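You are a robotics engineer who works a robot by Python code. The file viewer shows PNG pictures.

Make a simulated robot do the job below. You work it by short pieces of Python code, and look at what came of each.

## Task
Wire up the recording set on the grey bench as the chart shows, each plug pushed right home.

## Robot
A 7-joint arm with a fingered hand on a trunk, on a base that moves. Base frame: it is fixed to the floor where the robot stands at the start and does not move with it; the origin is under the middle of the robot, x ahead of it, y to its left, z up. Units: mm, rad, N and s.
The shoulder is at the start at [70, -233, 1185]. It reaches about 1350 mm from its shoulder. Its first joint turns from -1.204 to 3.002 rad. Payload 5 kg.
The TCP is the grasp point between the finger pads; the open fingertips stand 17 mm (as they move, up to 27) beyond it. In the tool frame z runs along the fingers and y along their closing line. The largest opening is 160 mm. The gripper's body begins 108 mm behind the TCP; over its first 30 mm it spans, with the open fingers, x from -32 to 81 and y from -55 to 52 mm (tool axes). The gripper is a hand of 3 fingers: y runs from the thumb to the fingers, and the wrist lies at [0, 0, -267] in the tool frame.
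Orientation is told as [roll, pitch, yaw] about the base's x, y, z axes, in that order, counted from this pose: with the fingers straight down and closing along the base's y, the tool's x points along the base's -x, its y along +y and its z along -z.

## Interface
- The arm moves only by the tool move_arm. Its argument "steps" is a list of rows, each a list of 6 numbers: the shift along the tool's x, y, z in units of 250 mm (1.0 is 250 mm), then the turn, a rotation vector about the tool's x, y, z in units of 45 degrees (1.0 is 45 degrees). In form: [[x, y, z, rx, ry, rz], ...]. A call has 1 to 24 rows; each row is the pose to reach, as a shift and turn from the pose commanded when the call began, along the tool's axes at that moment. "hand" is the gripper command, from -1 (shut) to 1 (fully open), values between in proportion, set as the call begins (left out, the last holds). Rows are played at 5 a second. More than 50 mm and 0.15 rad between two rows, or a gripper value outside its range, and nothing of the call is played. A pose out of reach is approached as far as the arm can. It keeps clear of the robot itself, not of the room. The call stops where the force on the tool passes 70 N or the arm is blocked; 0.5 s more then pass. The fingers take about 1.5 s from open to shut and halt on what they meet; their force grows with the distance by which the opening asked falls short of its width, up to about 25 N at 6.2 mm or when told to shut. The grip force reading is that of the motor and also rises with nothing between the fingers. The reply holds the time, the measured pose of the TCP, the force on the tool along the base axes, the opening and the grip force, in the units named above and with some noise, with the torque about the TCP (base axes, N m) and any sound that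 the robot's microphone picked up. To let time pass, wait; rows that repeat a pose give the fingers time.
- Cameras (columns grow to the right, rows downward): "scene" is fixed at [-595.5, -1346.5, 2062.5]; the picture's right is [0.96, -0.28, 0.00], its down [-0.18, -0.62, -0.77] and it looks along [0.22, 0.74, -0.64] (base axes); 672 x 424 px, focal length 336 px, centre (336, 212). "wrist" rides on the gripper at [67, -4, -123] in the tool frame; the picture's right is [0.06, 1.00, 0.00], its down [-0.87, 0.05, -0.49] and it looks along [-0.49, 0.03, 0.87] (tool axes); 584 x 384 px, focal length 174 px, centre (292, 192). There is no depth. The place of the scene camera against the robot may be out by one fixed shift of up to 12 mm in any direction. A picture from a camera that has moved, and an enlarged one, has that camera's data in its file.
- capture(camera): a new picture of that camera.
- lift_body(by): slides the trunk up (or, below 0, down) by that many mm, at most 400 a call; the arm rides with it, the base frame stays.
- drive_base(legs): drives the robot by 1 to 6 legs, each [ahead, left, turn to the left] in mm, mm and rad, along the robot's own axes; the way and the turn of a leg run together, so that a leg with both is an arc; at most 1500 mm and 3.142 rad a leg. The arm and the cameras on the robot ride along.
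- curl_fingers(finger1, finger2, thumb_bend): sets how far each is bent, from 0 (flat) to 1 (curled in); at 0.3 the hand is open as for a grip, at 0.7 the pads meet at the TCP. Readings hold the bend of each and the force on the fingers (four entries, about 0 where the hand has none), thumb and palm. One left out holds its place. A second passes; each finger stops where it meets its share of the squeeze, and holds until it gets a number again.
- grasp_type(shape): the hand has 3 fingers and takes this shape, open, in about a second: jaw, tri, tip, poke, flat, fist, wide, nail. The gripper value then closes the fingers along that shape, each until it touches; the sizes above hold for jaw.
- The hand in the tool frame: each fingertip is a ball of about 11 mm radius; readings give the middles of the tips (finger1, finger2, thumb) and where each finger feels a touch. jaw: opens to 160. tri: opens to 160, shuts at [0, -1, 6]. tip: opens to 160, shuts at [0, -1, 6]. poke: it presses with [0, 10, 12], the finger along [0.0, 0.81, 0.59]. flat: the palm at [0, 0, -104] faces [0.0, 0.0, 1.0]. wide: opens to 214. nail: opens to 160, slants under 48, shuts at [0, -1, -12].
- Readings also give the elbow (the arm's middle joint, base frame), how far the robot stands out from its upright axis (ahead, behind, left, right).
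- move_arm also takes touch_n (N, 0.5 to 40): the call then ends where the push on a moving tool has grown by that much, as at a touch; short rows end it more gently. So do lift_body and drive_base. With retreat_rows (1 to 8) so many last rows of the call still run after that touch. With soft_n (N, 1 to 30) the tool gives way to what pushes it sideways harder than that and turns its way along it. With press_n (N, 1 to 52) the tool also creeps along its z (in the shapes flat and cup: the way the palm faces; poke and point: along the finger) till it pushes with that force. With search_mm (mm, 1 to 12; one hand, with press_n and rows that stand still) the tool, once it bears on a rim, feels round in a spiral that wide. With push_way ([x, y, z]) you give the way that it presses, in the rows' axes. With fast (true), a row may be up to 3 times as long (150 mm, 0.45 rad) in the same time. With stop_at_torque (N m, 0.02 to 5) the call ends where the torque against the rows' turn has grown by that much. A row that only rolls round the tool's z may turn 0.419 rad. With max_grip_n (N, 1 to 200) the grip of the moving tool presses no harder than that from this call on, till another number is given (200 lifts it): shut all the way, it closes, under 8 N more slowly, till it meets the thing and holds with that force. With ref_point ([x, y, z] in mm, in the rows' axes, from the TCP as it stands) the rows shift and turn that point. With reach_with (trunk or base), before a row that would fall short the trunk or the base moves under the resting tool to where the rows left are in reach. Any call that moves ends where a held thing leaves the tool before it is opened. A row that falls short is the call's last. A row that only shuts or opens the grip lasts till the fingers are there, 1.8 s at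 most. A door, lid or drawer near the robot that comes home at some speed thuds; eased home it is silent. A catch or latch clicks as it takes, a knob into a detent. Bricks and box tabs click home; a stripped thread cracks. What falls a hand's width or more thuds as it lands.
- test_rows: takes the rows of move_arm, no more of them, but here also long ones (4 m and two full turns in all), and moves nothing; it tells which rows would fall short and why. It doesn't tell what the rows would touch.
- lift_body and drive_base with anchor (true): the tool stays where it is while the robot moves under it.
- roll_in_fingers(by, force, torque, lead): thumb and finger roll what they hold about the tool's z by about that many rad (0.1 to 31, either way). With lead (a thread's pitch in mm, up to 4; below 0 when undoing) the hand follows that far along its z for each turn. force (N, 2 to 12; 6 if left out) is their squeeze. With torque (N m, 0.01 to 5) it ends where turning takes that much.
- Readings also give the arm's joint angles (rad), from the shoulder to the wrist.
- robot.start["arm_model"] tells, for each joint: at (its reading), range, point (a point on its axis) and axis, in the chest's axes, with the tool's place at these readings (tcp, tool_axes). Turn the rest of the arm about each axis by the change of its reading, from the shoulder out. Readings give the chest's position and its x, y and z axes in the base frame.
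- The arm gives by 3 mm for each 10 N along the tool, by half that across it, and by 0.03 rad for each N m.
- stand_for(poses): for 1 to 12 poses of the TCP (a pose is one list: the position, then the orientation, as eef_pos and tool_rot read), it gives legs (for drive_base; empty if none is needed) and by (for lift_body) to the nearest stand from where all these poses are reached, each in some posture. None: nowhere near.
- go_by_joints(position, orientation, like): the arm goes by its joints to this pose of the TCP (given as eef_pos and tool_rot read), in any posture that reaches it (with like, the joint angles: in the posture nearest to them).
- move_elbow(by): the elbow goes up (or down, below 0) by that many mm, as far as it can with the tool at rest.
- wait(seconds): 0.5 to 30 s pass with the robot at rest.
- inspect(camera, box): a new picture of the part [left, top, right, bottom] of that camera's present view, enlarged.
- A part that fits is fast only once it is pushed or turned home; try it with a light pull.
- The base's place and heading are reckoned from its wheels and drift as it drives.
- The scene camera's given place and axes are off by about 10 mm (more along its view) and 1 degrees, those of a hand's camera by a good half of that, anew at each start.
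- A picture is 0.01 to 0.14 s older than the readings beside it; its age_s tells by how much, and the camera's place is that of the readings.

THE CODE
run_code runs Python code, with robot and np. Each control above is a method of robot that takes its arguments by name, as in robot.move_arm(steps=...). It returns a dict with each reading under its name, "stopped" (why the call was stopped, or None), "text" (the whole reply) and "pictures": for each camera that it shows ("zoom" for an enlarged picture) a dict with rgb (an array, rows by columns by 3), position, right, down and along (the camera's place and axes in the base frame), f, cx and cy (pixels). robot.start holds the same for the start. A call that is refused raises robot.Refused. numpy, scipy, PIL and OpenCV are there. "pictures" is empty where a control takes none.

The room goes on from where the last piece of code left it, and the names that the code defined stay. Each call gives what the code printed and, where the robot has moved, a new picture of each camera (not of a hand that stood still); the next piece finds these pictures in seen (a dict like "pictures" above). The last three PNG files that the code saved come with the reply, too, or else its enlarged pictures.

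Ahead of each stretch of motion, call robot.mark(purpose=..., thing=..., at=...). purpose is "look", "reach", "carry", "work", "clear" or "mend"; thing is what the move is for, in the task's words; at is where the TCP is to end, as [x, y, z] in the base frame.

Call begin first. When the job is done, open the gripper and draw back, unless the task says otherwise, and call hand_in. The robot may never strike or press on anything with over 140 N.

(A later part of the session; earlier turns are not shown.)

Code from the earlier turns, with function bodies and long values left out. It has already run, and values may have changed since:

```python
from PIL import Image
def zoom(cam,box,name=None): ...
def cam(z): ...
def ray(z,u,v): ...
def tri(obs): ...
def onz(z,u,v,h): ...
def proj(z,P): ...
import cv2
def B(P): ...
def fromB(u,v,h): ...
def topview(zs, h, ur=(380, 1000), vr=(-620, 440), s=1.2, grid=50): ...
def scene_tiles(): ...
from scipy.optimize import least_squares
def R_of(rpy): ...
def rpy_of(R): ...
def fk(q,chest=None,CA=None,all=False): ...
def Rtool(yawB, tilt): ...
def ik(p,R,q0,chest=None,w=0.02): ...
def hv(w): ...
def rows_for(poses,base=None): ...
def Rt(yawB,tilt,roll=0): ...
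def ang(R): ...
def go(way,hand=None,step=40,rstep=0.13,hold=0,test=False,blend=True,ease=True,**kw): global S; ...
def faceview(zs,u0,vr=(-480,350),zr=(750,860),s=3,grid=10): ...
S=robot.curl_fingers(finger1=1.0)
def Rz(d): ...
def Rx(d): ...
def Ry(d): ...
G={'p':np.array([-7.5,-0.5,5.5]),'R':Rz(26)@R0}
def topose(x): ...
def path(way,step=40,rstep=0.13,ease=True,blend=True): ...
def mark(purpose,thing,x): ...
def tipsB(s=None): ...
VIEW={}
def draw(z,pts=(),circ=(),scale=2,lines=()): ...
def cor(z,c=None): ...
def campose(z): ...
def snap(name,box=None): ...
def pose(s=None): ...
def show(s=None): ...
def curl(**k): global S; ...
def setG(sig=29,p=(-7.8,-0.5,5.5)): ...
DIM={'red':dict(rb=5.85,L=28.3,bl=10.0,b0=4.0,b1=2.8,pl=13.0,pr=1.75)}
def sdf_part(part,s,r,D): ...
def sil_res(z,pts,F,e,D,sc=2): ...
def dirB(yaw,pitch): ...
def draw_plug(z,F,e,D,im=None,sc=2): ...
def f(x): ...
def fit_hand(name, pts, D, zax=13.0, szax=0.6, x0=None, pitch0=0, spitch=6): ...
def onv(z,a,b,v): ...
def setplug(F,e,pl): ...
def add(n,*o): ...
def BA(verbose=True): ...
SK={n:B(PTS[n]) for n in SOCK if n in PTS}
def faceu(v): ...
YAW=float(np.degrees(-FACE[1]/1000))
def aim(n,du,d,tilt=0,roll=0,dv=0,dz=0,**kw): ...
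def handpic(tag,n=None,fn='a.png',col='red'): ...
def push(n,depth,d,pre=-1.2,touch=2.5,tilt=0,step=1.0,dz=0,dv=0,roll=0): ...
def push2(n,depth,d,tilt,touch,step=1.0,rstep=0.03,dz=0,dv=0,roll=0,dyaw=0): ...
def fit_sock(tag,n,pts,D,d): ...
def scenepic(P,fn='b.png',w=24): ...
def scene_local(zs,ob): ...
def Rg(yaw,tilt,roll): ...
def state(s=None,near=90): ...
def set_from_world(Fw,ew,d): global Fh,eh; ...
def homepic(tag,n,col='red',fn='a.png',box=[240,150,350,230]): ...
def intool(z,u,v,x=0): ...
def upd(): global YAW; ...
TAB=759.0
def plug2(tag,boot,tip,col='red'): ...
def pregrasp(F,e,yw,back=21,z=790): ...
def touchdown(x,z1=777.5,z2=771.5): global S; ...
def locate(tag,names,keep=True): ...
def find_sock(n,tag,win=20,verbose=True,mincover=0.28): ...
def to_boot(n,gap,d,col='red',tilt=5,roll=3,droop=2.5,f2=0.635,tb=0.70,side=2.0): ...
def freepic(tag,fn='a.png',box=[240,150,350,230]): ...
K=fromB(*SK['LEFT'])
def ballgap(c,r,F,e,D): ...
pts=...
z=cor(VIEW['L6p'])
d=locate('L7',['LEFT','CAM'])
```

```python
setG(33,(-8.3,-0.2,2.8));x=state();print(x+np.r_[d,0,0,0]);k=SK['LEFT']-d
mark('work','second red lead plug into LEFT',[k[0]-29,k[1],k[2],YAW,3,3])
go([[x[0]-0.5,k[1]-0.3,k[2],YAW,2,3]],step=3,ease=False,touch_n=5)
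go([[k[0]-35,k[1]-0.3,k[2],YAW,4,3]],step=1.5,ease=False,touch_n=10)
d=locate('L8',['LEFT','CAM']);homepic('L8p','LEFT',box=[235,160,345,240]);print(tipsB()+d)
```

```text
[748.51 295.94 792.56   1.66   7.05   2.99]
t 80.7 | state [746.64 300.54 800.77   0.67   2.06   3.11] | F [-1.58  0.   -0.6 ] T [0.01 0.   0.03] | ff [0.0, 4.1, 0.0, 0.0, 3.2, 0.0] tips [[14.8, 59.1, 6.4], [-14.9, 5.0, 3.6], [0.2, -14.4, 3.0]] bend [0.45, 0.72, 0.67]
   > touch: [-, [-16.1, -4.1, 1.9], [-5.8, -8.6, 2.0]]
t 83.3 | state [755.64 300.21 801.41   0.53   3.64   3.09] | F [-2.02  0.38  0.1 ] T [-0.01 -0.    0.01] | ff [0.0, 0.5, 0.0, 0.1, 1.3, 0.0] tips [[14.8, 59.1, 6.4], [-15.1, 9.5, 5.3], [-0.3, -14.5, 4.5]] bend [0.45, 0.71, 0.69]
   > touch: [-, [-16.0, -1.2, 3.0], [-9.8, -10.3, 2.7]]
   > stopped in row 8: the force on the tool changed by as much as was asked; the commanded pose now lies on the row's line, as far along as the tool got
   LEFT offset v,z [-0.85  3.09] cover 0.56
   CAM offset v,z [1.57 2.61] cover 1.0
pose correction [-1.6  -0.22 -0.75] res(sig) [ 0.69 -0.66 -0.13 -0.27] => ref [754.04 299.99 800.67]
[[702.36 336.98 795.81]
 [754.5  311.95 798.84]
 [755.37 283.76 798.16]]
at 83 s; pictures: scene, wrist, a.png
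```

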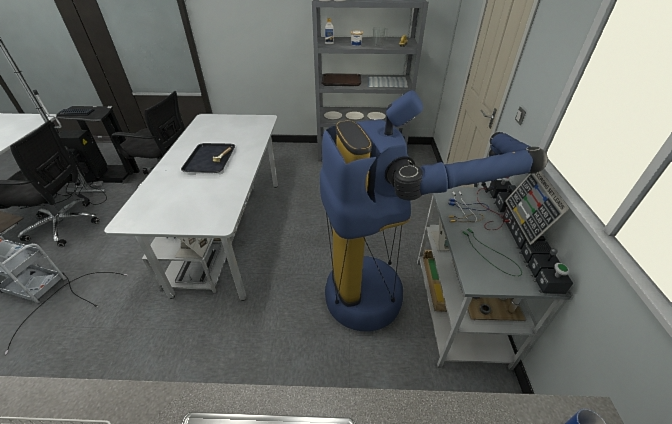

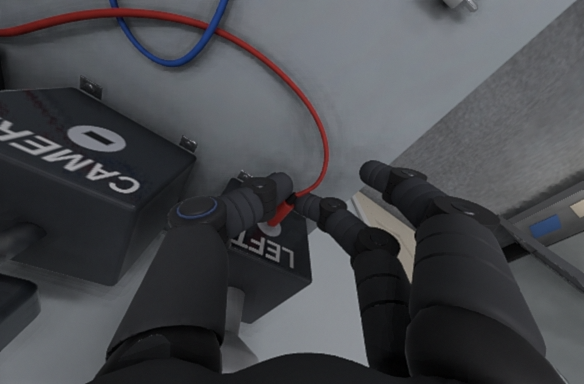

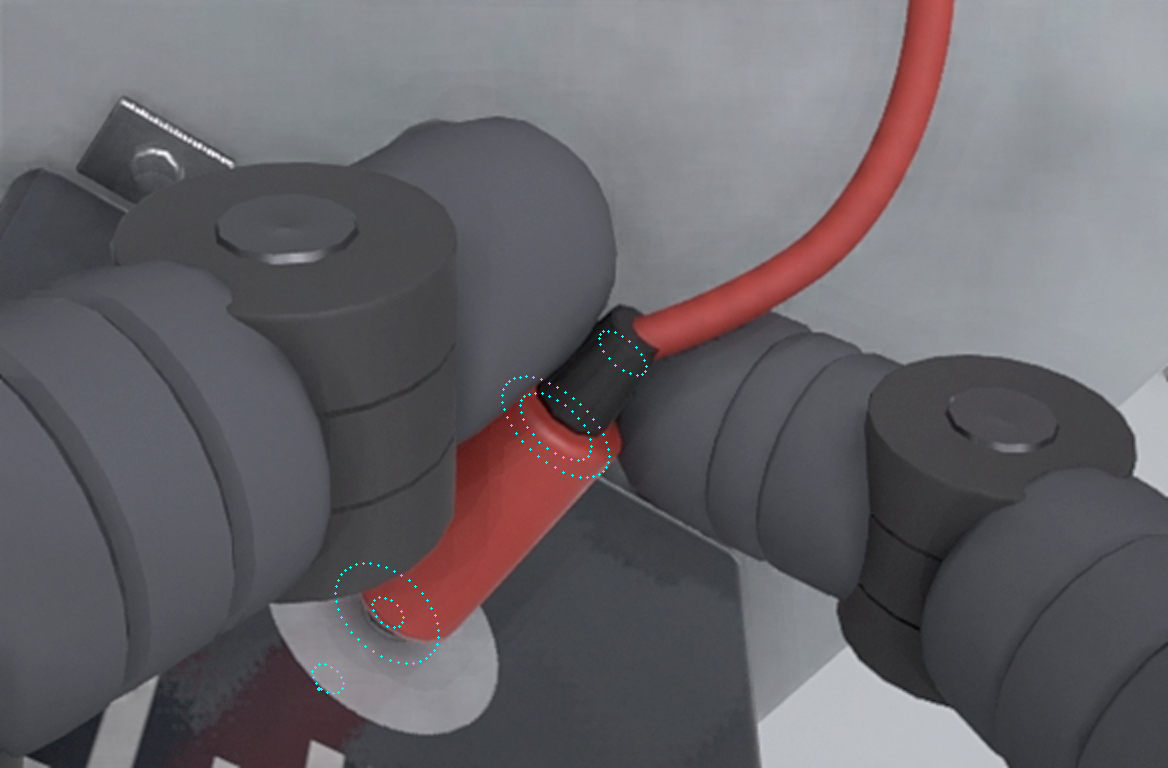

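```python
x=state();k=SK['LEFT']-d
go([[x[0]+1.5,k[1]+0.3,x[2]+1.2,YAW,5,3],[k[0]-27.5,k[1]+0.3,x[2]+1.5,YAW,6,3]],step=1.5,ease=False,blend=False,touch_n=17)
d=locate('L9',['LEFT','CAM']);homepic('L9p','LEFT',box=[235,160,345,240]);print(tipsB()+d)
```

```text
t 84.0 | state [755.46 299.73 799.9    0.53   3.6    3.03] | F [-0.76  0.07 -0.6 ] T [ 0.03 -0.   -0.02] | ff [0.1, 1.4, 0.1, 0.0, 1.8, 0.1] tips [[14.8, 59.1, 6.4], [-14.9, 10.7, 6.0], [0.3, -10.2, 8.5]] bend [0.45, 0.7, 0.7]
   > touch: [-, [-15.6, 1.5, 3.5], [-8.4, -8.5, 2.8]]
   > stopped in row 2: the held thing left the tool; the commanded pose is now the measured one
   LEFT offset v,z [0.44 0.41] cover 0.53
   CAM offset v,z [1.33 0.32] cover 1.0
pose correction [-0.55 -0.81  0.32] res(sig) [ 0.21 -0.09 -0.3  -0.21] => ref [754.91 298.92 800.22]
[[703.22 335.9  795.36]
 [754.59 311.81 797.68]
 [753.62 286.16 793.74]]
at 84 s; pictures: scene, wrist, a.png
```

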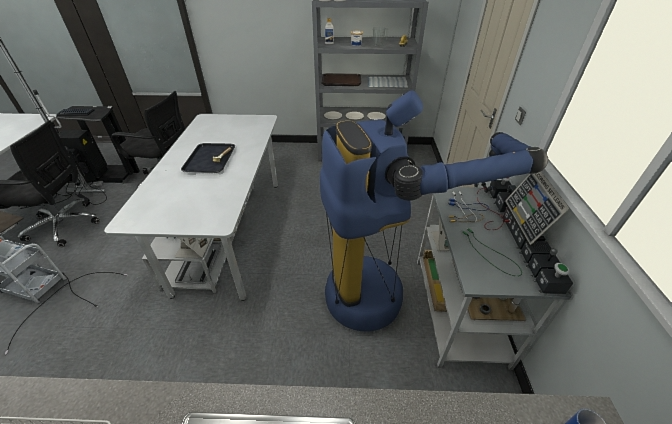

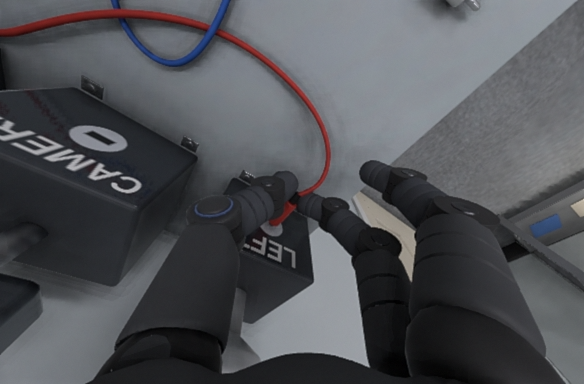

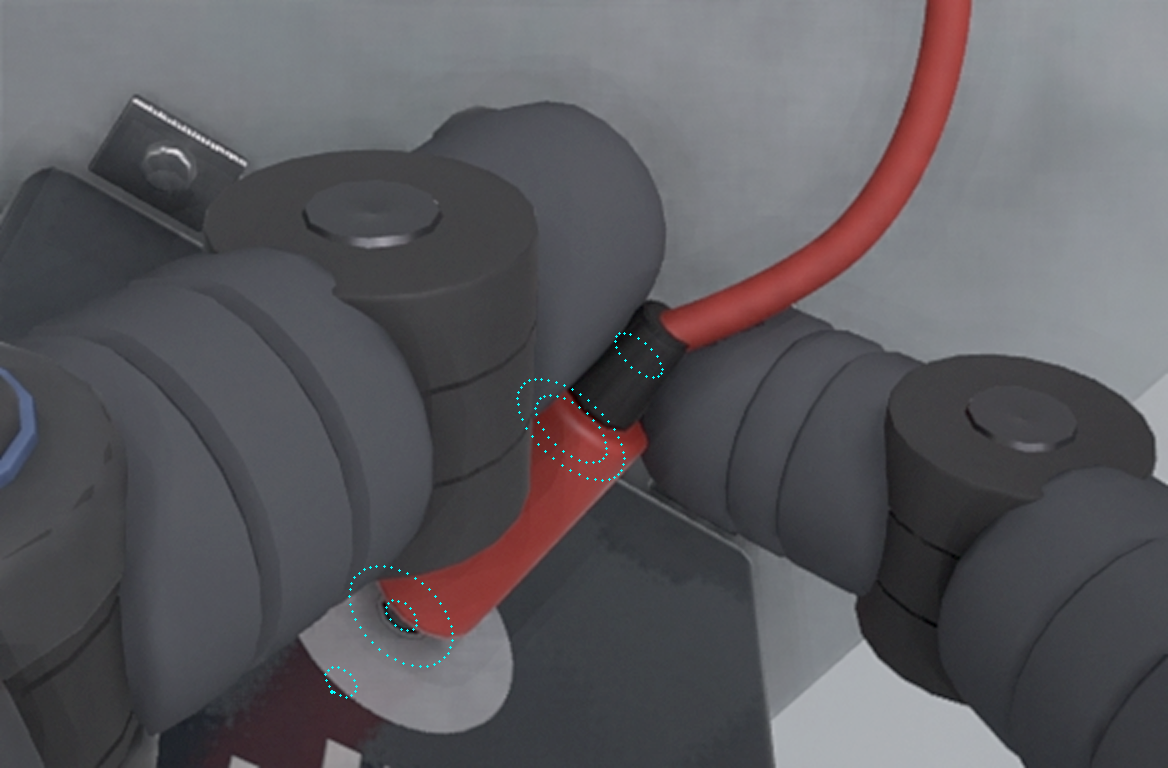

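```python
x=state()
go([[x[0]+0.5,x[1]+0.3,x[2]+3.3,YAW,5,3]],step=4,ease=False)
curl(finger2=0.715,thumb_bend=0.715)
d=locate('L10',['LEFT','CAM']);homepic('L10p','LEFT',box=[235,160,345,240]);print(tipsB()+d)
```

```text
t 84.8 | state [755.04 300.21 802.65   0.68   4.88   3.01] | F [-4.87 -0.24 -3.1 ] T [-0.01  0.06  0.02] | ff [0.1, 5.3, 0.0, 0.0, 5.0, 0.0] tips [[14.8, 59.1, 6.4], [-14.9, 7.9, 4.8], [0.2, -8.4, 10.9]] bend [0.45, 0.71, 0.7]
   > touch: [-, [-16.4, 0.1, 4.5], [-7.5, -7.8, 3.6]]
t 86.1 | state [756.75 298.43 803.92   0.57   4.85   3.12] | F [-1.42 -0.79 -0.1 ] T [-0.03  0.01 -0.01] | ff [0.0, 5.9, 0.0, 0.0, 6.6, 0.0] tips [[14.8, 59.1, 6.4], [-14.7, 8.7, 6.2], [0.0, -12.0, 6.0]] bend [0.45, 0.7, 0.7]
   > mean force: [-2.03, 1.01, -1.45]
   > touch: [-, [-14.4, 2.4, 5.0], [-8.2, -8.0, 5.1]]
   LEFT offset v,z [-1.41  0.8 ] cover 0.5
   CAM offset v,z [-0.18  0.46] cover 1.0
pose correction [-0.65  0.68  0.21] res(sig) [ 0.88 -0.04 -0.19  0.04] => ref [756.11 299.11 804.13]
[[704.55 336.12 798.2 ]
 [756.8  310.23 801.38]
 [755.99 284.89 800.11]]
at 86 s; pictures: scene, wrist, a.png
```

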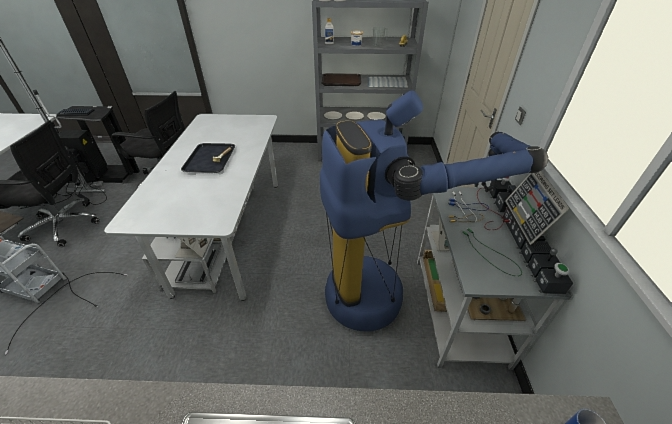

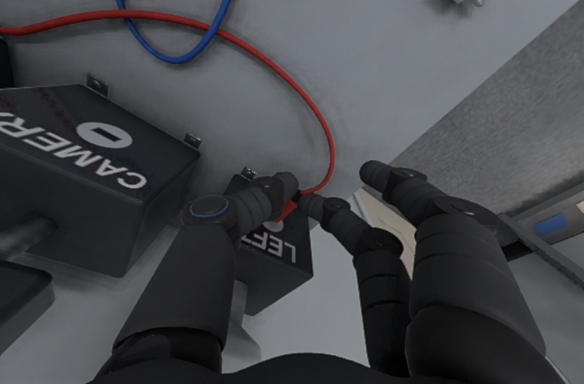

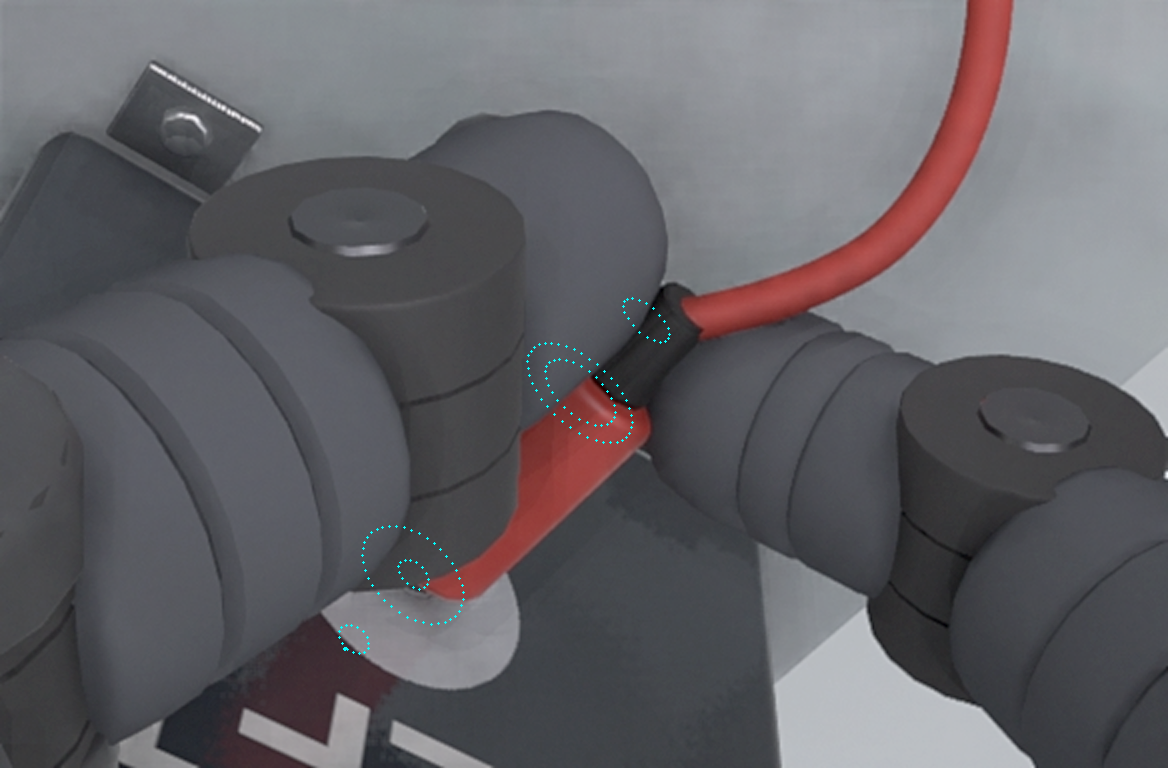

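```python
x=state()
go([[x[0]+9.5,x[1]+0.3,x[2]-0.7,YAW,6,3]],step=1.5,ease=False,touch_n=17)
d=locate('L11',['LEFT','CAM']);homepic('L11p','LEFT',box=[235,160,345,240]);print(tipsB()+d)
```

```text
t 88.0 | state [762.35 300.52 802.94   0.48   6.04   2.81] | F [-13.31  -0.51  -2.4 ] T [-0.02  0.07  0.03] | ff [0.0, 5.8, 0.0, 0.0, 9.3, 0.0] tips [[14.8, 59.1, 6.4], [-15.8, 9.1, 6.1], [0.0, -12.4, 4.2]] bend [0.45, 0.7, 0.69]
   > touch: [-, [-15.9, 1.1, 5.1], [-7.7, -8.7, 5.5]]
   > heard: snap
   LEFT offset v,z [-0.62  2.62] cover 0.44
   CAM offset v,z [2.1 2.2] cover 1.0
pose correction [-1.72 -0.58 -0.19] res(sig) [ 0.84 -0.44 -0.35 -0.38] => ref [760.63 299.94 802.75]
[[709.32 337.07 795.56]
 [762.1  311.98 800.18]
 [760.59 285.28 800.6 ]]
at 88 s; pictures: scene, wrist, a.png
```

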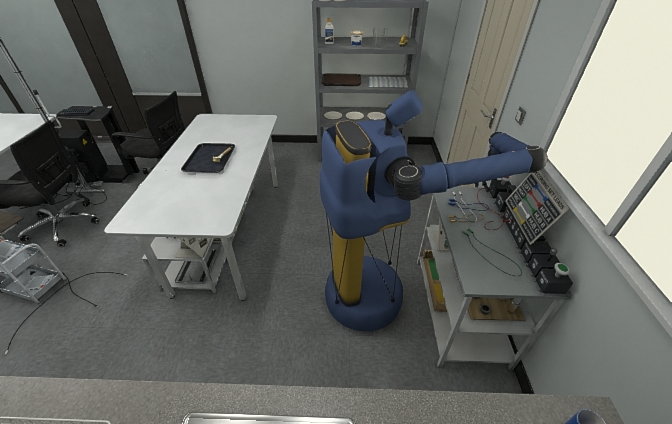

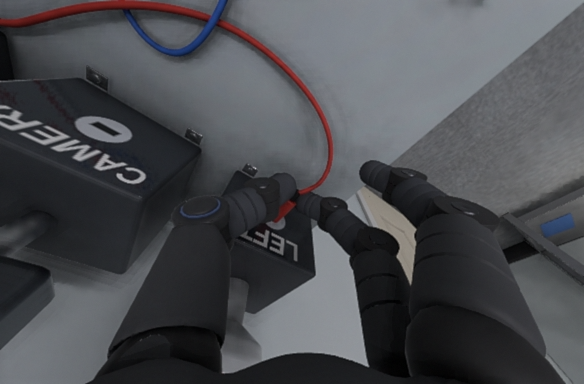

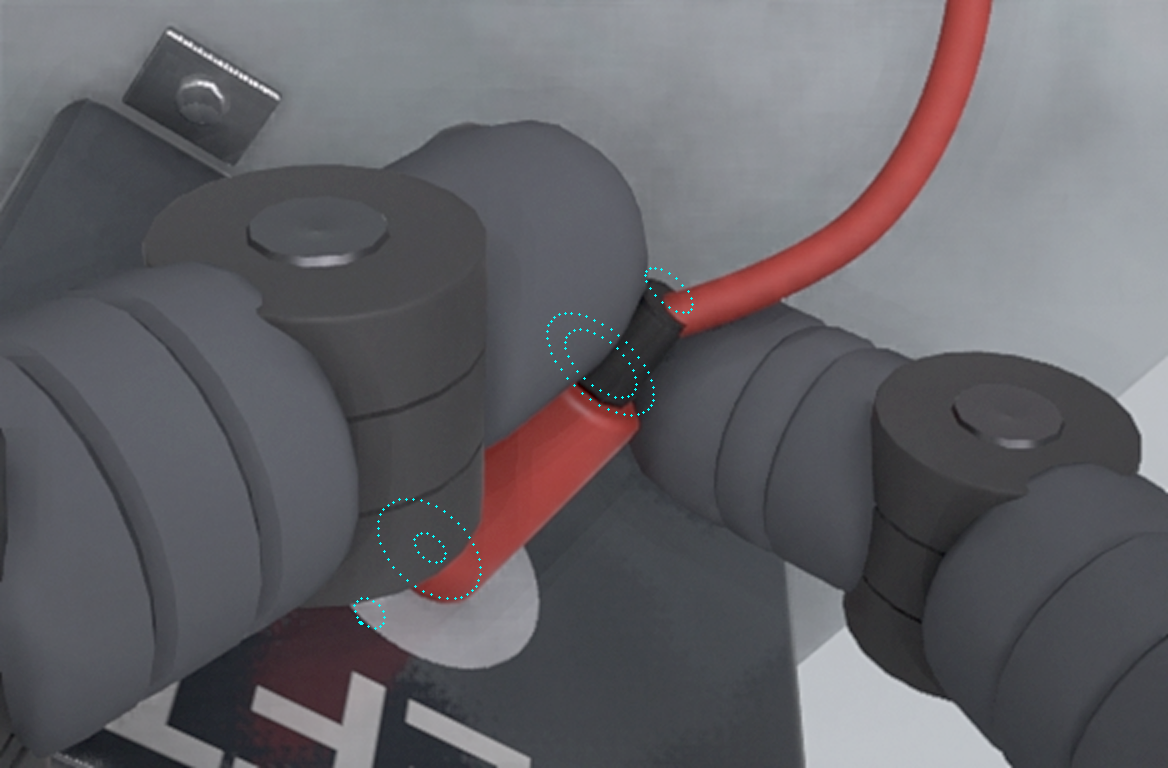

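```python
def release(thing,f2=0.64,tb=0.64,back=6,**k):
    x=state();mark('clear',thing,[x[0]-25,x[1],x[2]+30,x[3],x[4],x[5]])
    x[0]-=back;go([x],step=7,ease=False)
    curl(finger2=f2,thumb_bend=tb,**k)
release('second red lead plug in LEFT')
z=cor(snap('L12',[235,160,345,240]));Image.fromarray(draw_plug(z,fromB(*SK['LEFT']),dirB(YAW,0),DIM['red'])).save('b.png')
setG(25.6,(-7.5,-0.3,5.5));x=state()
mark('reach','blue lead plug',[533,217,775,166,0,0])
go([[x[0]-12,x[1],x[2]+40,x[3],3,0],[640,270,850,80,0,0],[545,222,830,160,0,0],[537,217,805,166,0,0]],step=40,hold=1)
z=snap('b1',[235,120,375,215]);Image.fromarray(draw(z)).save('a.png')
```

```text
t 88.7 | state [760.53 299.64 802.15   0.25   6.18   2.84] | F [-1.65 -0.44 -0.7 ] T [-0.01  0.03 -0.01] | ff [0.0, 2.5, 0.1, 0.0, 4.0, 0.0] tips [[14.8, 59.1, 6.4], [-14.3, 10.2, 5.8], [0.0, -12.4, 4.2]] bend [0.45, 0.7, 0.7]
   > touch: [-, [-16.0, 1.2, 3.4], [-7.8, -6.4, 5.1]]
t 89.8 | state [760.99 299.55 803.35   0.26   6.19   2.82] | F [ 0.25  0.19 -0.1 ] T [-0.02 -0.02  0.03] | ff [0.0, 0.0, 0.0, 0.1, 0.0, 0.0] tips [[14.8, 59.1, 6.4], [-15.1, 22.1, 6.9], [0.9, -24.5, 4.8]] bend [0.45, 0.64, 0.64]
   > mean force: [-0.66, -0.41, -0.45]
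t 95.4 | state [537.54 214.2  803.28 165.78   0.02   0.09] | F [-0.34  1.36 -0.2 ] T [-0.01  0.01  0.03] | ff [0.0, 0.0, 0.0, 0.0, 0.1, 0.0] tips [[14.8, 59.1, 6.4], [-15.1, 22.1, 6.9], [0.9, -24.5, 4.8]] bend [0.45, 0.64, 0.64]
at 95 s; pictures: scene, wrist, b.png, a.png
```

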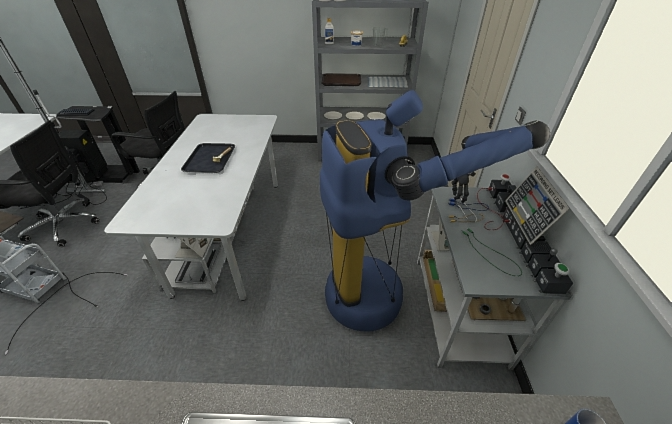

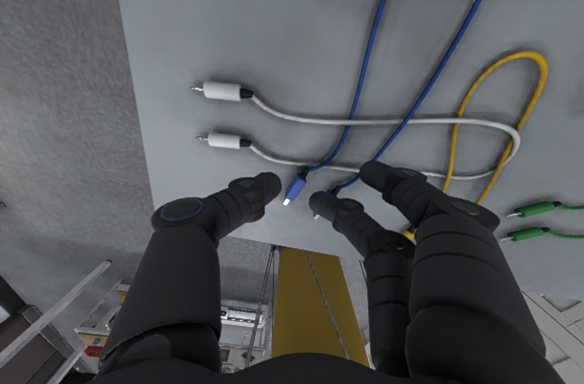

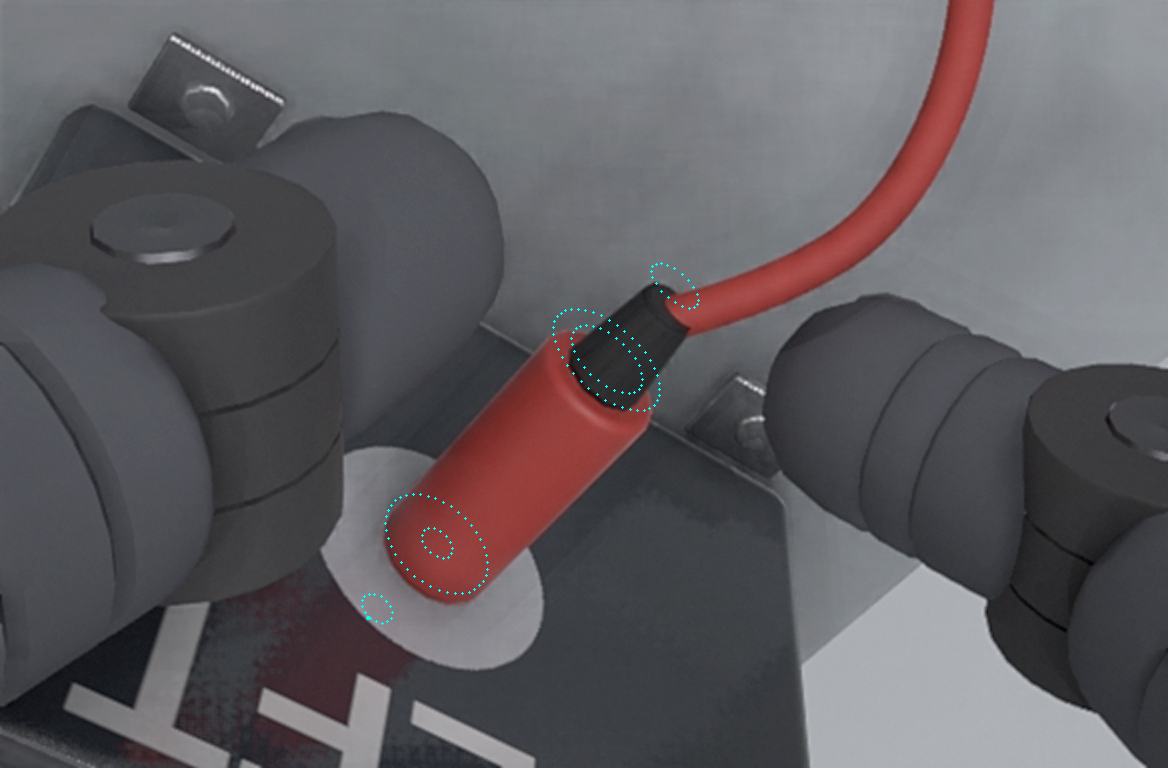

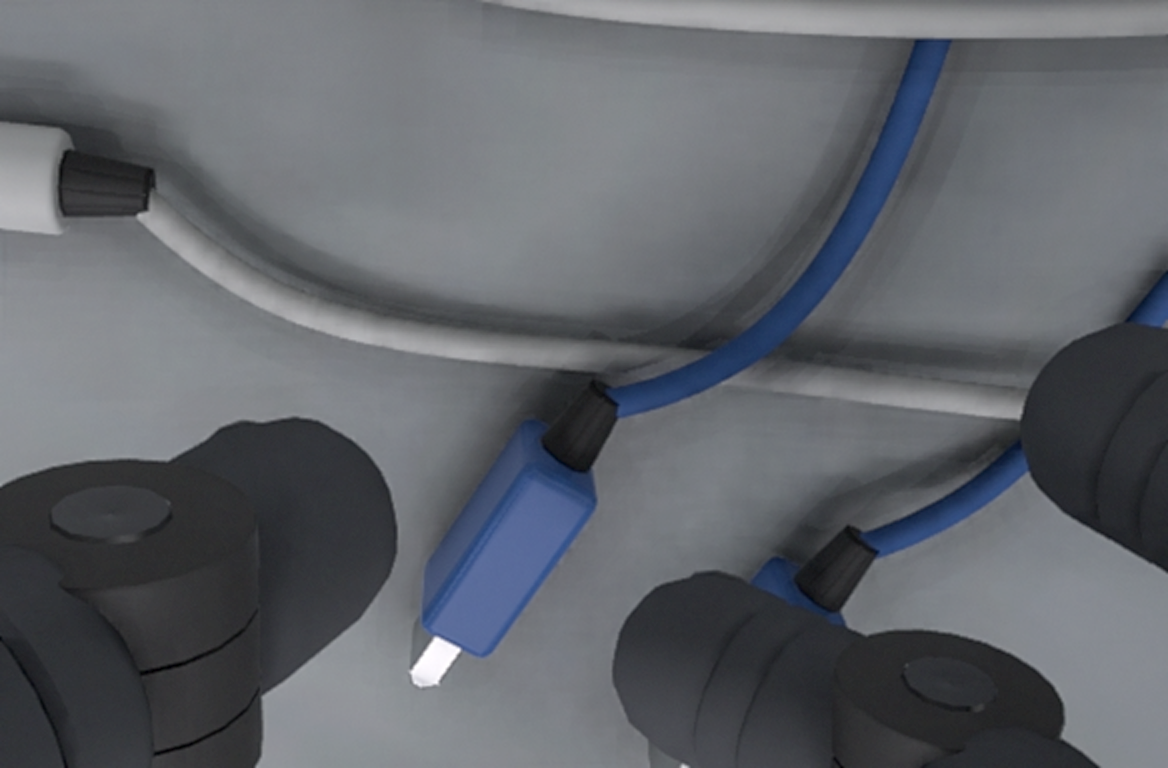

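```python
DIM['blue']=dict(L=28.0,w=18.0,t=10.0,bl=10.0,b0=3.9,b1=2.55,pl=9.5,pw=12.0,pt=4.5,k=1.2,rb=5.0)
def sdf_box(X,c,h,k):
    q=np.abs(X-c)-(np.array(h)-k);return np.linalg.norm(np.maximum(q,0),axis=-1)+np.minimum(q.max(-1),0)-k
def sdf_blue(part,X,D):   # plug frame: x along the pin, y wide, z thin; origin at the body's front
    if part=='body':return sdf_box(X,[-D['L']/2,0,0],[D['L']/2,D['w']/2,D['t']/2],D['k'])
    if part=='pin':return sdf_box(X,[D['pl']/2,0,0],[D['pl']/2,D['pw']/2,D['pt']/2],0.3)
    return sdf_part('boot',X[...,0],np.linalg.norm(X[...,1:],axis=-1),D)
def sil_blue(z,pts,F,M,D,sc=2):
    out=[]
    for part,L in pts.items():
        for a,b in L:
            o,dd=ray(z,a/sc,b/sc);t=(F-M[:,0]*12-o)@dd+np.linspace(-45,45,901)
            out.append(sdf_blue(part,(o+t[:,None]*dd-F)@M,D).min())
    return np.array(out)
def draw_blue(z,F,M,D,im=None,sc=2):
    if im is None:im=draw(z,scale=sc)
    for (x0,x1,hw,ht) in ((-D['L'],0,D['w']/2,D['t']/2),(0,D['pl'],D['pw']/2,D['pt']/2)):
        C=[np.array([x,y,zz]) for x in (x0,x1) for y in (-hw,hw) for zz in (-ht,ht)]
        for i in range(8):
            for j in range(i):
                if np.sum(C[i]!=C[j])==1:
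                    for t in np.linspace(0,1,int(np.linalg.norm(C[i]-C[j]))+2):
                        q=proj(z,F+M@(C[i]+(C[j]-C[i])*t))*sc;cv2.circle(im,(int(round(q[0])),int(round(q[1]))),1,(0,255,255),-1)
    for s_,r in ((-D['L'],D['b0']),(-D['L']-D['bl'],D['b1'])):
        for t in np.linspace(0,2*np.pi,24):
            q=proj(z,F+M@np.array([s_,r*np.cos(t),r*np.sin(t)]))*sc;cv2.circle(im,(int(round(q[0])),int(round(q[1]))),1,(0,255,255),-1)
    return im
pb={'body':[(522,426),(475,494),(427,567),(422,620),(455,647),(480,657),(491,651),(545,577),(596,503),(594,481),(535,420)],'boot':[(546,435),(591,382),(617,408),(592,466),(606,388)],'pin':[(411,675),(422,686),(438,684),(452,662),(424,652)]}
pw6={'body':[(213,115),(305,148),(420,213),(431,230),(335,308),(315,307),(205,251),(127,200)],'boot':[(122,163),(143,131),(170,207),(200,127)],'pin':[(431,268),(386,303),(408,256),(365,291)]}
zA=cor(VIEW['b1']);zB=cor(VIEW['w6'])
def f(x):
    D=dict(DIM['blue'],L=x[6],w=x[7],t=x[8],pl=x[9],pw=x[10],pt=x[11],bl=x[12])
    return np.r_[sil_blue(zA,pb,fromB(x[0],x[1],TAB+x[7]/2),Rg(x[2],0,90),D),sil_blue(zB,pw6,fromB(x[3],x[4],TAB+x[7]/2),Rg(x[5],0,90),D,sc=1)*0.6,(x[10]-12)*0.1,(x[11]-4.5)*0.1]
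s=least_squares(f,[515,220,166,515,220,166,28,18,10,9.5,12,4.5,10],jac='3-point');print(s.x,s.fun)
x=s.x;DIM['blue'].update(L=x[6],w=x[7],t=x[8],pl=x[9],pw=x[10],pt=x[11],bl=x[12],rb=x[8]/2)
Image.fromarray(draw_blue(zA,fromB(x[0],x[1],TAB+x[7]/2),Rg(x[2],0,90),DIM['blue'])).save('a.png')
Image.fromarray(draw_blue(zB,fromB(x[3],x[4],TAB+x[7]/2),Rg(x[5],0,90),DIM['blue'])).save('b.png')
print('bl2 boot end',B(onz(zA,864/2,540/2,TAB+x[7]/2)),'shoulder',B(onz(zA,815/2,590/2,TAB+x[7]/2)))
bl1=x[:3].copy()
```

```text
[514.4  214.88 162.24 515.37 215.27 162.66  26.72  17.69  10.05 264.72
  21.56   1.42   9.76] [-0.09 -0.15 -0.18 -0.02  0.19 -0.14 -0.01 -0.17 -0.    0.19 -0.07 -0.17
  0.44 -0.61 -0.25  0.28 -0.7  -0.69  0.28  0.04 -0.7  -0.3   0.08  0.31
  0.17  0.19  0.11  0.36  0.08  0.22  0.11  0.02 -0.14  0.93  0.54  0.9
  0.54  0.96 -0.31]
bl2 boot end [538.63 165.43 767.85] shoulder [529.95 168.88 767.85]
at 95 s; pictures: a.png, b.png
```

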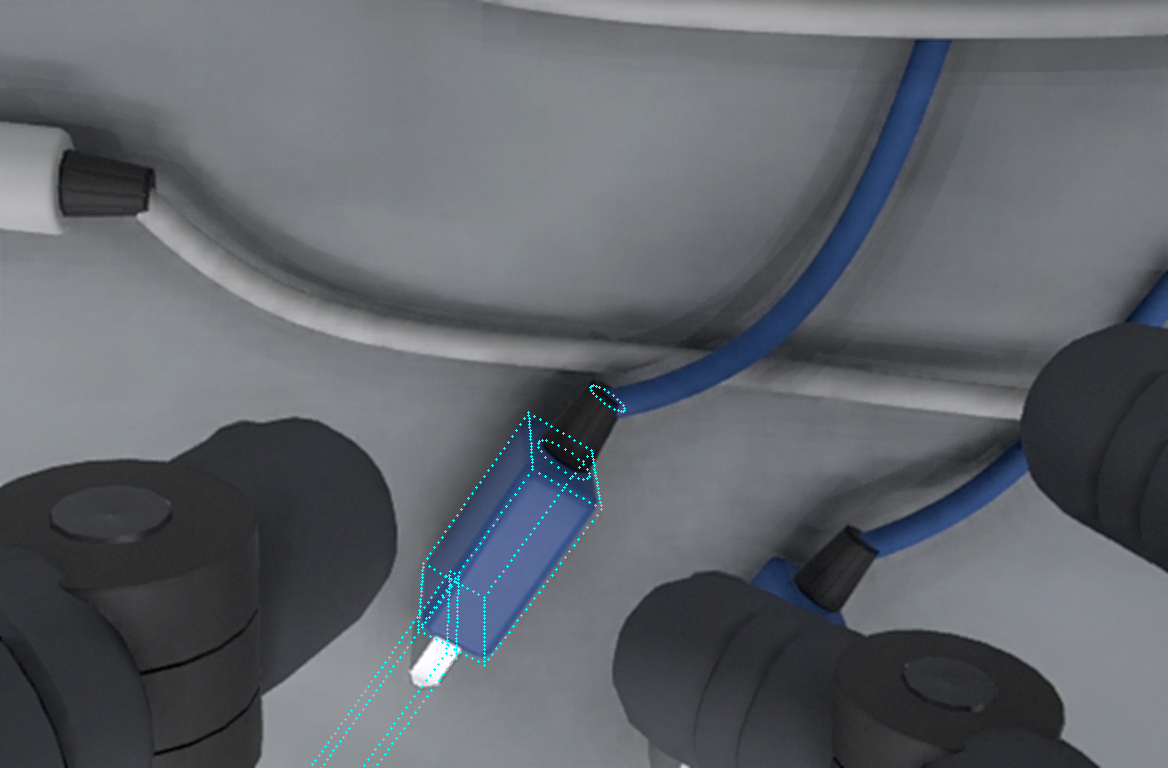

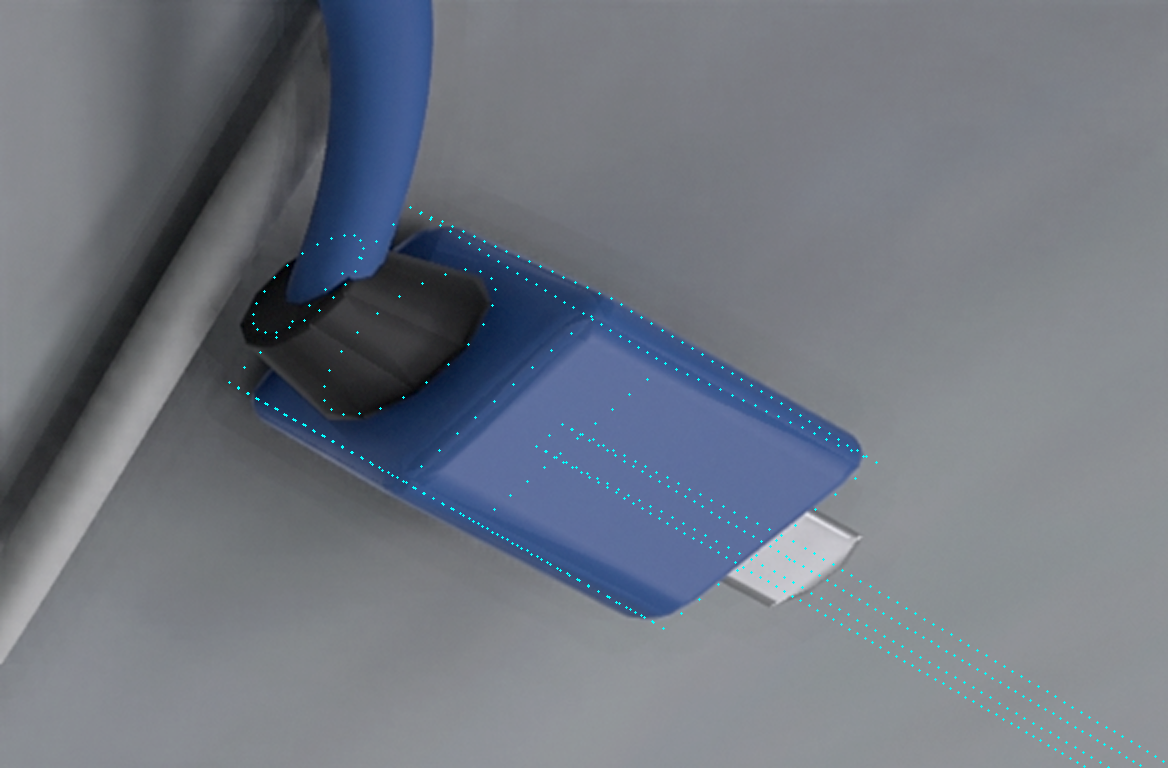

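```python
DIM['blue'].update(L=27.0,w=17.8,t=10.0,pl=9.0,pw=12.0,pt=4.5,bl=9.9,rb=5.0)
yw=162.3;e=np.array([np.cos(np.radians(yw)),np.sin(np.radians(yw)),0]);l=np.array([-e[1],e[0],0])
c=np.array([bl1[0],bl1[1],0])-e*13-l*3.5
mark('work','blue lead plug',[*(c-l*13)[:2],776,yw,-4,0])
go([[c[0],c[1],790,yw,-4,0],[c[0],c[1],776.0,yw,-4,0]],step=12,blend=False,ease=False)
print(tipsB())
c2=c-l*14.5
go([[c2[0],c2[1],777.3,yw,-4,0]],step=3,ease=False,touch_n=4)
z=snap('b2',[235,140,375,235]);Image.fromarray(draw(z)).save('a.png')
```

```text
t 96.4 | state [528.85 217.16 776.82 162.57  -3.78   0.09] | F [ 0.32 -0.32  0.2 ] T [-0.02 -0.02 -0.02] | ff [0.0, 0.1, 0.0, 0.0, 0.0, 0.0] tips [[14.8, 59.1, 6.4], [-15.1, 22.1, 6.9], [0.9, -24.5, 4.8]] bend [0.45, 0.64, 0.64]
[[559.32 161.54 779.01]
 [524.59 193.88 775.64]
 [533.69 242.32 777.28]]
t 97.7 | state [531.96 226.43 777.29 162.06  -4.25  -0.16] | F [ 0.28 -1.17 -0.1 ] T [-0.04  0.01 -0.01] | ff [0.0, 0.2, 0.1, 0.0, 0.1, 0.0] tips [[14.8, 59.1, 6.4], [-15.1, 22.1, 6.9], [0.9, -24.5, 4.8]] bend [0.45, 0.64, 0.64]
at 98 s; pictures: scene, wrist, a.png
```

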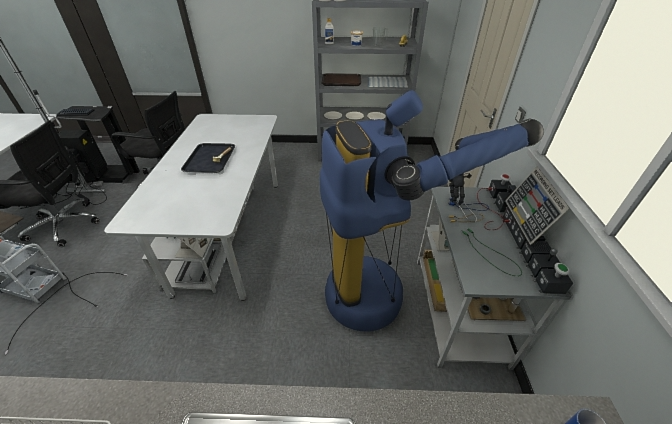

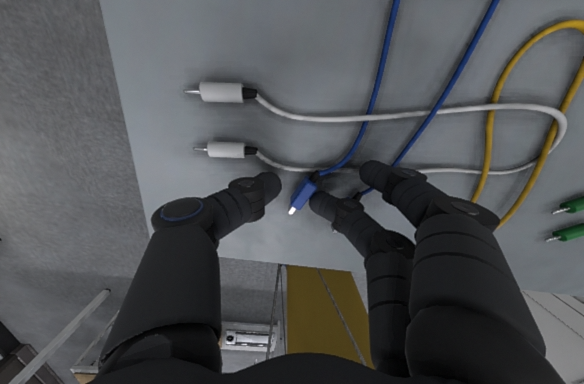

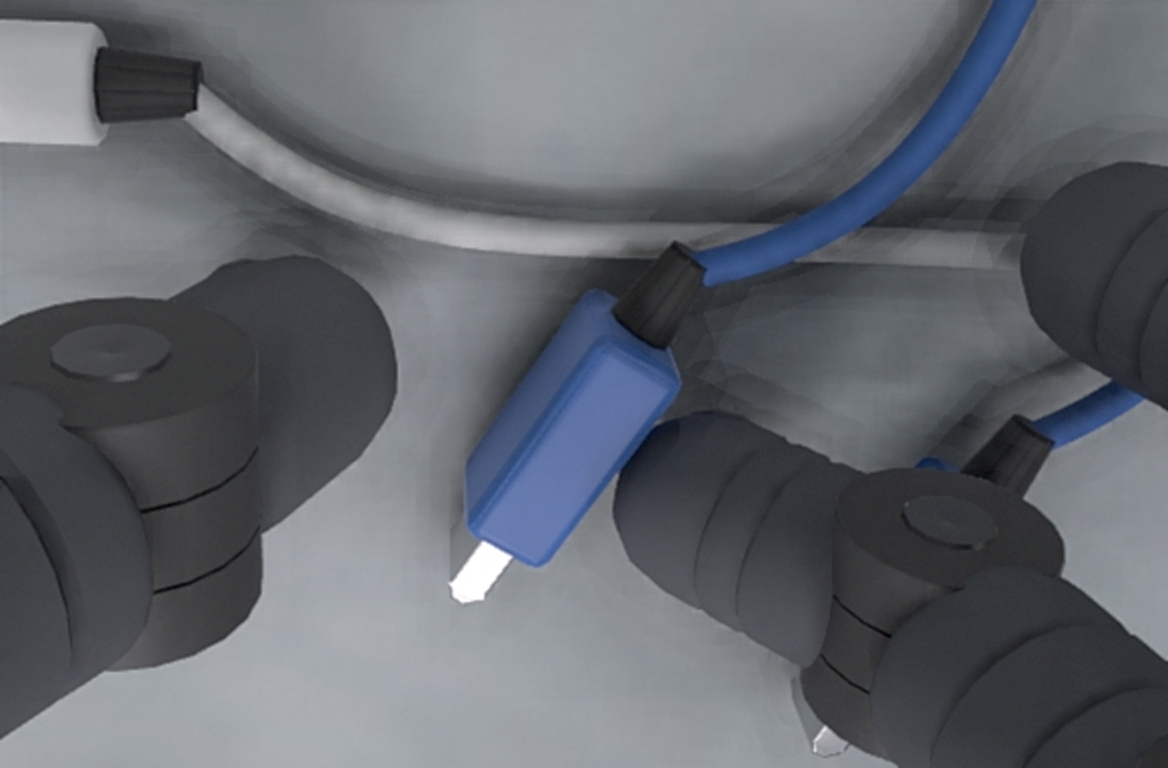

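```python
pb={'body':[(585,296),(525,381),(467,463),(466,522),(500,550),(535,567),(547,562),(615,470),(681,385),(677,362),(598,290)],'boot':[(617,304),(672,243),(706,274),(673,343),(690,250)]}
zA=cor(VIEW['b2']);D=DIM['blue']
def tabpose(x):
    M=Rg(x[2],0,x[3]);h=abs(M[2,1])*(D['w']/2-D['k'])+abs(M[2,2])*(D['t']/2-D['k'])+D['k']
    return fromB(x[0],x[1],TAB+h),M
s=least_squares(lambda x:sil_blue(zA,pb,*tabpose(x),D),[517,224,162,88],jac='3-point');print(s.x,s.fun)
yw=s.x[2];e=np.array([np.cos(np.radians(yw)),np.sin(np.radians(yw)),0]);l=np.array([-e[1],e[0],0])
t=tipsB();print('finger2 rel',(t[1]-np.r_[s.x[:2],0])@e,(t[1]-np.r_[s.x[:2],0])@l,t[1][2]-TAB)
x=state();mark('mend','blue lead plug',[*(x[:3]-l*14)[:2],782,yw,-4,0])
a=x[:3]+l*1.5+[0,0,-2.0]
go([[*a,yw,-3,0],[*(a-l*2),yw,-3,0],[*(a-l*11+[0,0,6.5]),yw,-3,0],[*(a-l*16+[0,0,7.5]),yw,-3,0]],step=2.5,ease=False,blend=False)
z=snap('b3',[235,140,375,235]);Image.fromarray(draw(z)).save('a.png')
```

```text
[517.92 223.89 157.74  91.92] [ 0.04 -0.07  0.18  0.21  0.16 -0.04  0.08 -0.16  0.15  0.46 -0.27 -0.22
  0.09 -0.39  0.13  0.15]
finger2 rel -16.715209685110974 15.528671201935738 17.033253101961236
t 99.9 | state [534.89 241.02 782.02 157.84  -2.88   0.39] | F [0.1  0.35 0.  ] T [ 0.    0.02 -0.01] | ff [0.1, 0.1, 0.0, 0.0, 0.0, 0.0] tips [[15.0, 61.0, 7.1], [-15.1, 22.1, 6.9], [0.9, -24.5, 4.8]] bend [0.45, 0.64, 0.64]
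at 100 s; pictures: scene, wrist, a.png
```

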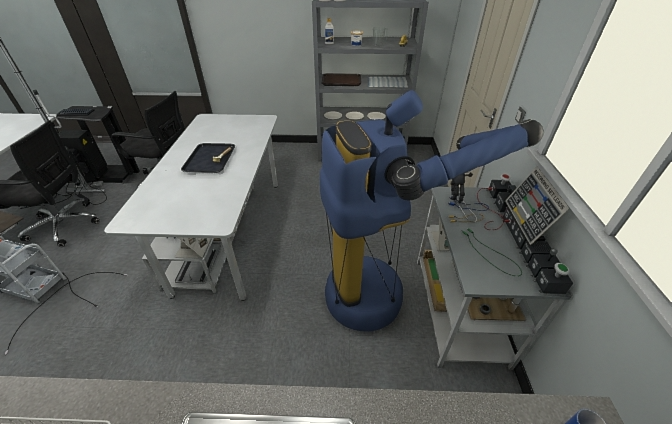

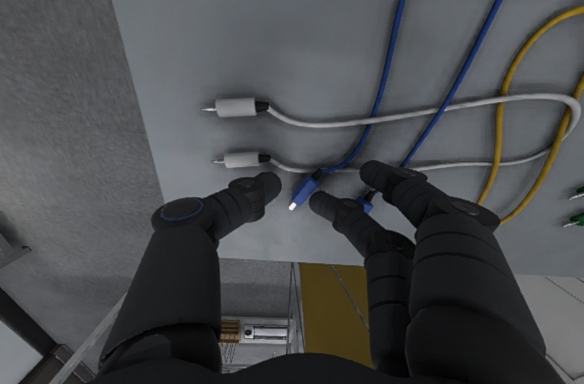

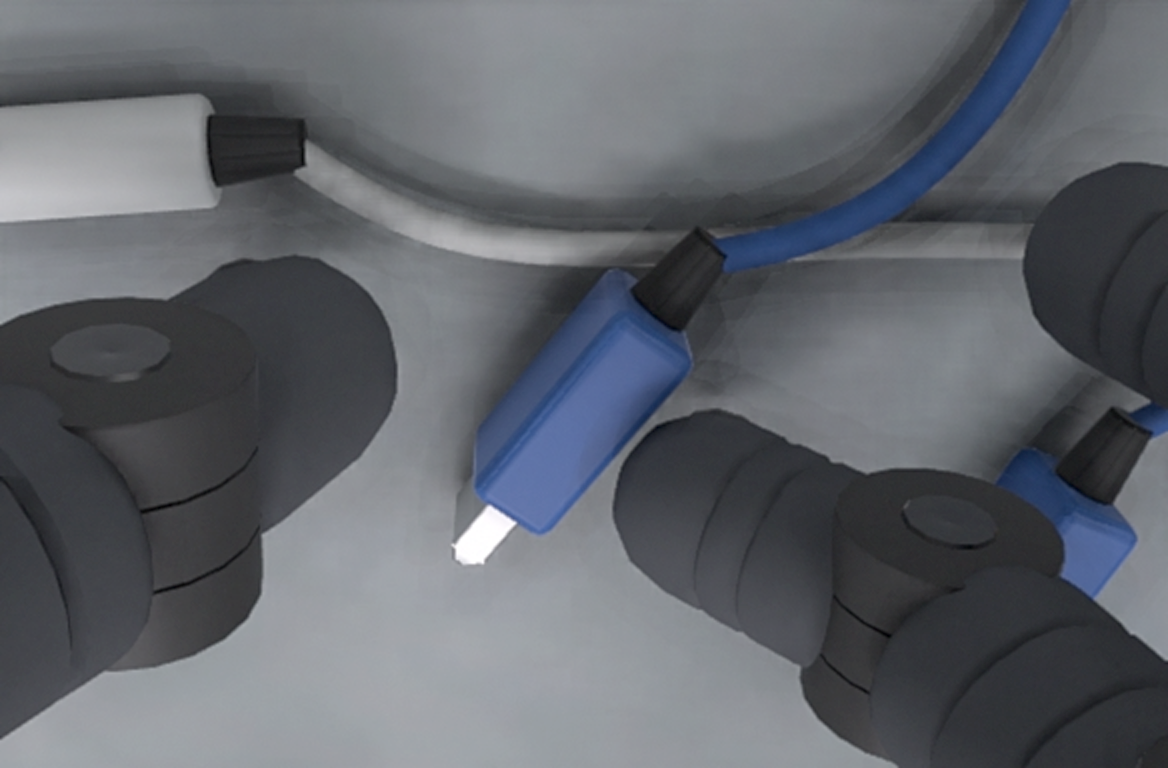

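```python
pb={'body':[(605,275),(540,355),(477,436),(475,490),(505,516),(536,533),(548,529),(620,450),(692,368),(686,338),(616,269)],'boot':[(634,286),(694,229),(725,262),(684,326),(712,238)]}
zA=cor(VIEW['b3'])
s=least_squares(lambda x:sil_blue(zA,pb,*tabpose(x),D),[524,238,152,90],jac='3-point');print(s.x,s.fun)
def roll_over(fx,fy,yw,hy=None,tilt=0,back=14,lift=None):
    e=np.array([np.cos(np.radians(yw)),np.sin(np.radians(yw)),0]);l=np.array([-e[1],e[0],0])
    G['p']=np.array(S['fingertips'][1],float);x=state(near=150);hy=yw if hy is None else hy
    c=np.array([fx,fy,0])-e*back
    w=[[*(c+l*9.3)[:2],791.5,hy,tilt,0]]
    if lift:w=[[x[0],x[1],791.5,x[3],x[4],x[5]]]+w
    go(w,step=8,ease=False,blend=False)
    r=go([[*(c+l*9.3)[:2],784.5,hy,tilt,0]],step=0.9,ease=False,touch_n=1.0)
    x=state(near=150);print('finger2 rel',(x[:3]-c)@e,(x[:3]-c)@l,x[2])
    if not r['stopped']:print('no touch');return
    go([[*(x[:3]+l*a+[0,0,b]),hy,tilt,0] for a,b in ((1,-0.8),(4.6,-1.8),(9,-3.6),(13,-6),(16.5,-7.5))],step=2.5,ease=False,blend=False,touch_n=8)
mark('mend','blue lead plug',[530,215,782,s.x[2],0,0])
roll_over(*s.x[:3],hy=156,tilt=-2,lift=True)
z=snap('b4',[235,140,375,235]);Image.fromarray(draw(z)).save('a.png')
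```

```text
[522.06 238.71 149.75  94.08] [ 0.02 -0.13  0.17 -0.    0.17 -0.18 -0.11  0.04  0.12  0.22 -0.17 -0.26
 -0.01 -0.28 -0.19  0.08]
t 101.0 | state [531.52 224.58 790.54 156.05  -2.25   0.01] | F [0.76 0.57 0.1 ] T [ 0.01  0.04 -0.02] | ff [0.0, 0.1, 0.1, 0.0, 0.1, 0.0] tips [[15.0, 61.0, 7.1], [-15.1, 22.1, 6.9], [0.9, -24.5, 4.8]] bend [0.45, 0.64, 0.64]
t 102.5 | state [530.85 222.58 789.77 156.06  -2.17  -0.05] | F [ 0.    0.32 -0.8 ] T [ 0.    0.03 -0.02] | ff [0.0, 0.2, 0.1, 0.0, 0.1, 0.1] tips [[15.0, 61.0, 7.1], [-15.4, 22.9, 6.3], [0.9, -24.5, 4.8]] bend [0.45, 0.64, 0.64]
   > stopped in row 5: the force on the tool changed by as much as was asked; the commanded pose now lies on the row's line, as far along as the tool got
finger2 rel -1.7251456504320068 9.501634974618668 789.766470825457
t 104.5 | state [521.37 207.06 781.63 156.    -1.66   0.08] | F [ 0.22 -0.03  0.3 ] T [ 0.01  0.01 -0.01] | ff [0.0, 0.0, 0.1, 0.1, 0.1, 0.0] tips [[15.0, 61.0, 7.1], [-15.4, 22.9, 6.3], [0.9, -24.5, 4.8]] bend [0.45, 0.64, 0.64]
at 104 s; pictures: scene, wrist, a.png
```

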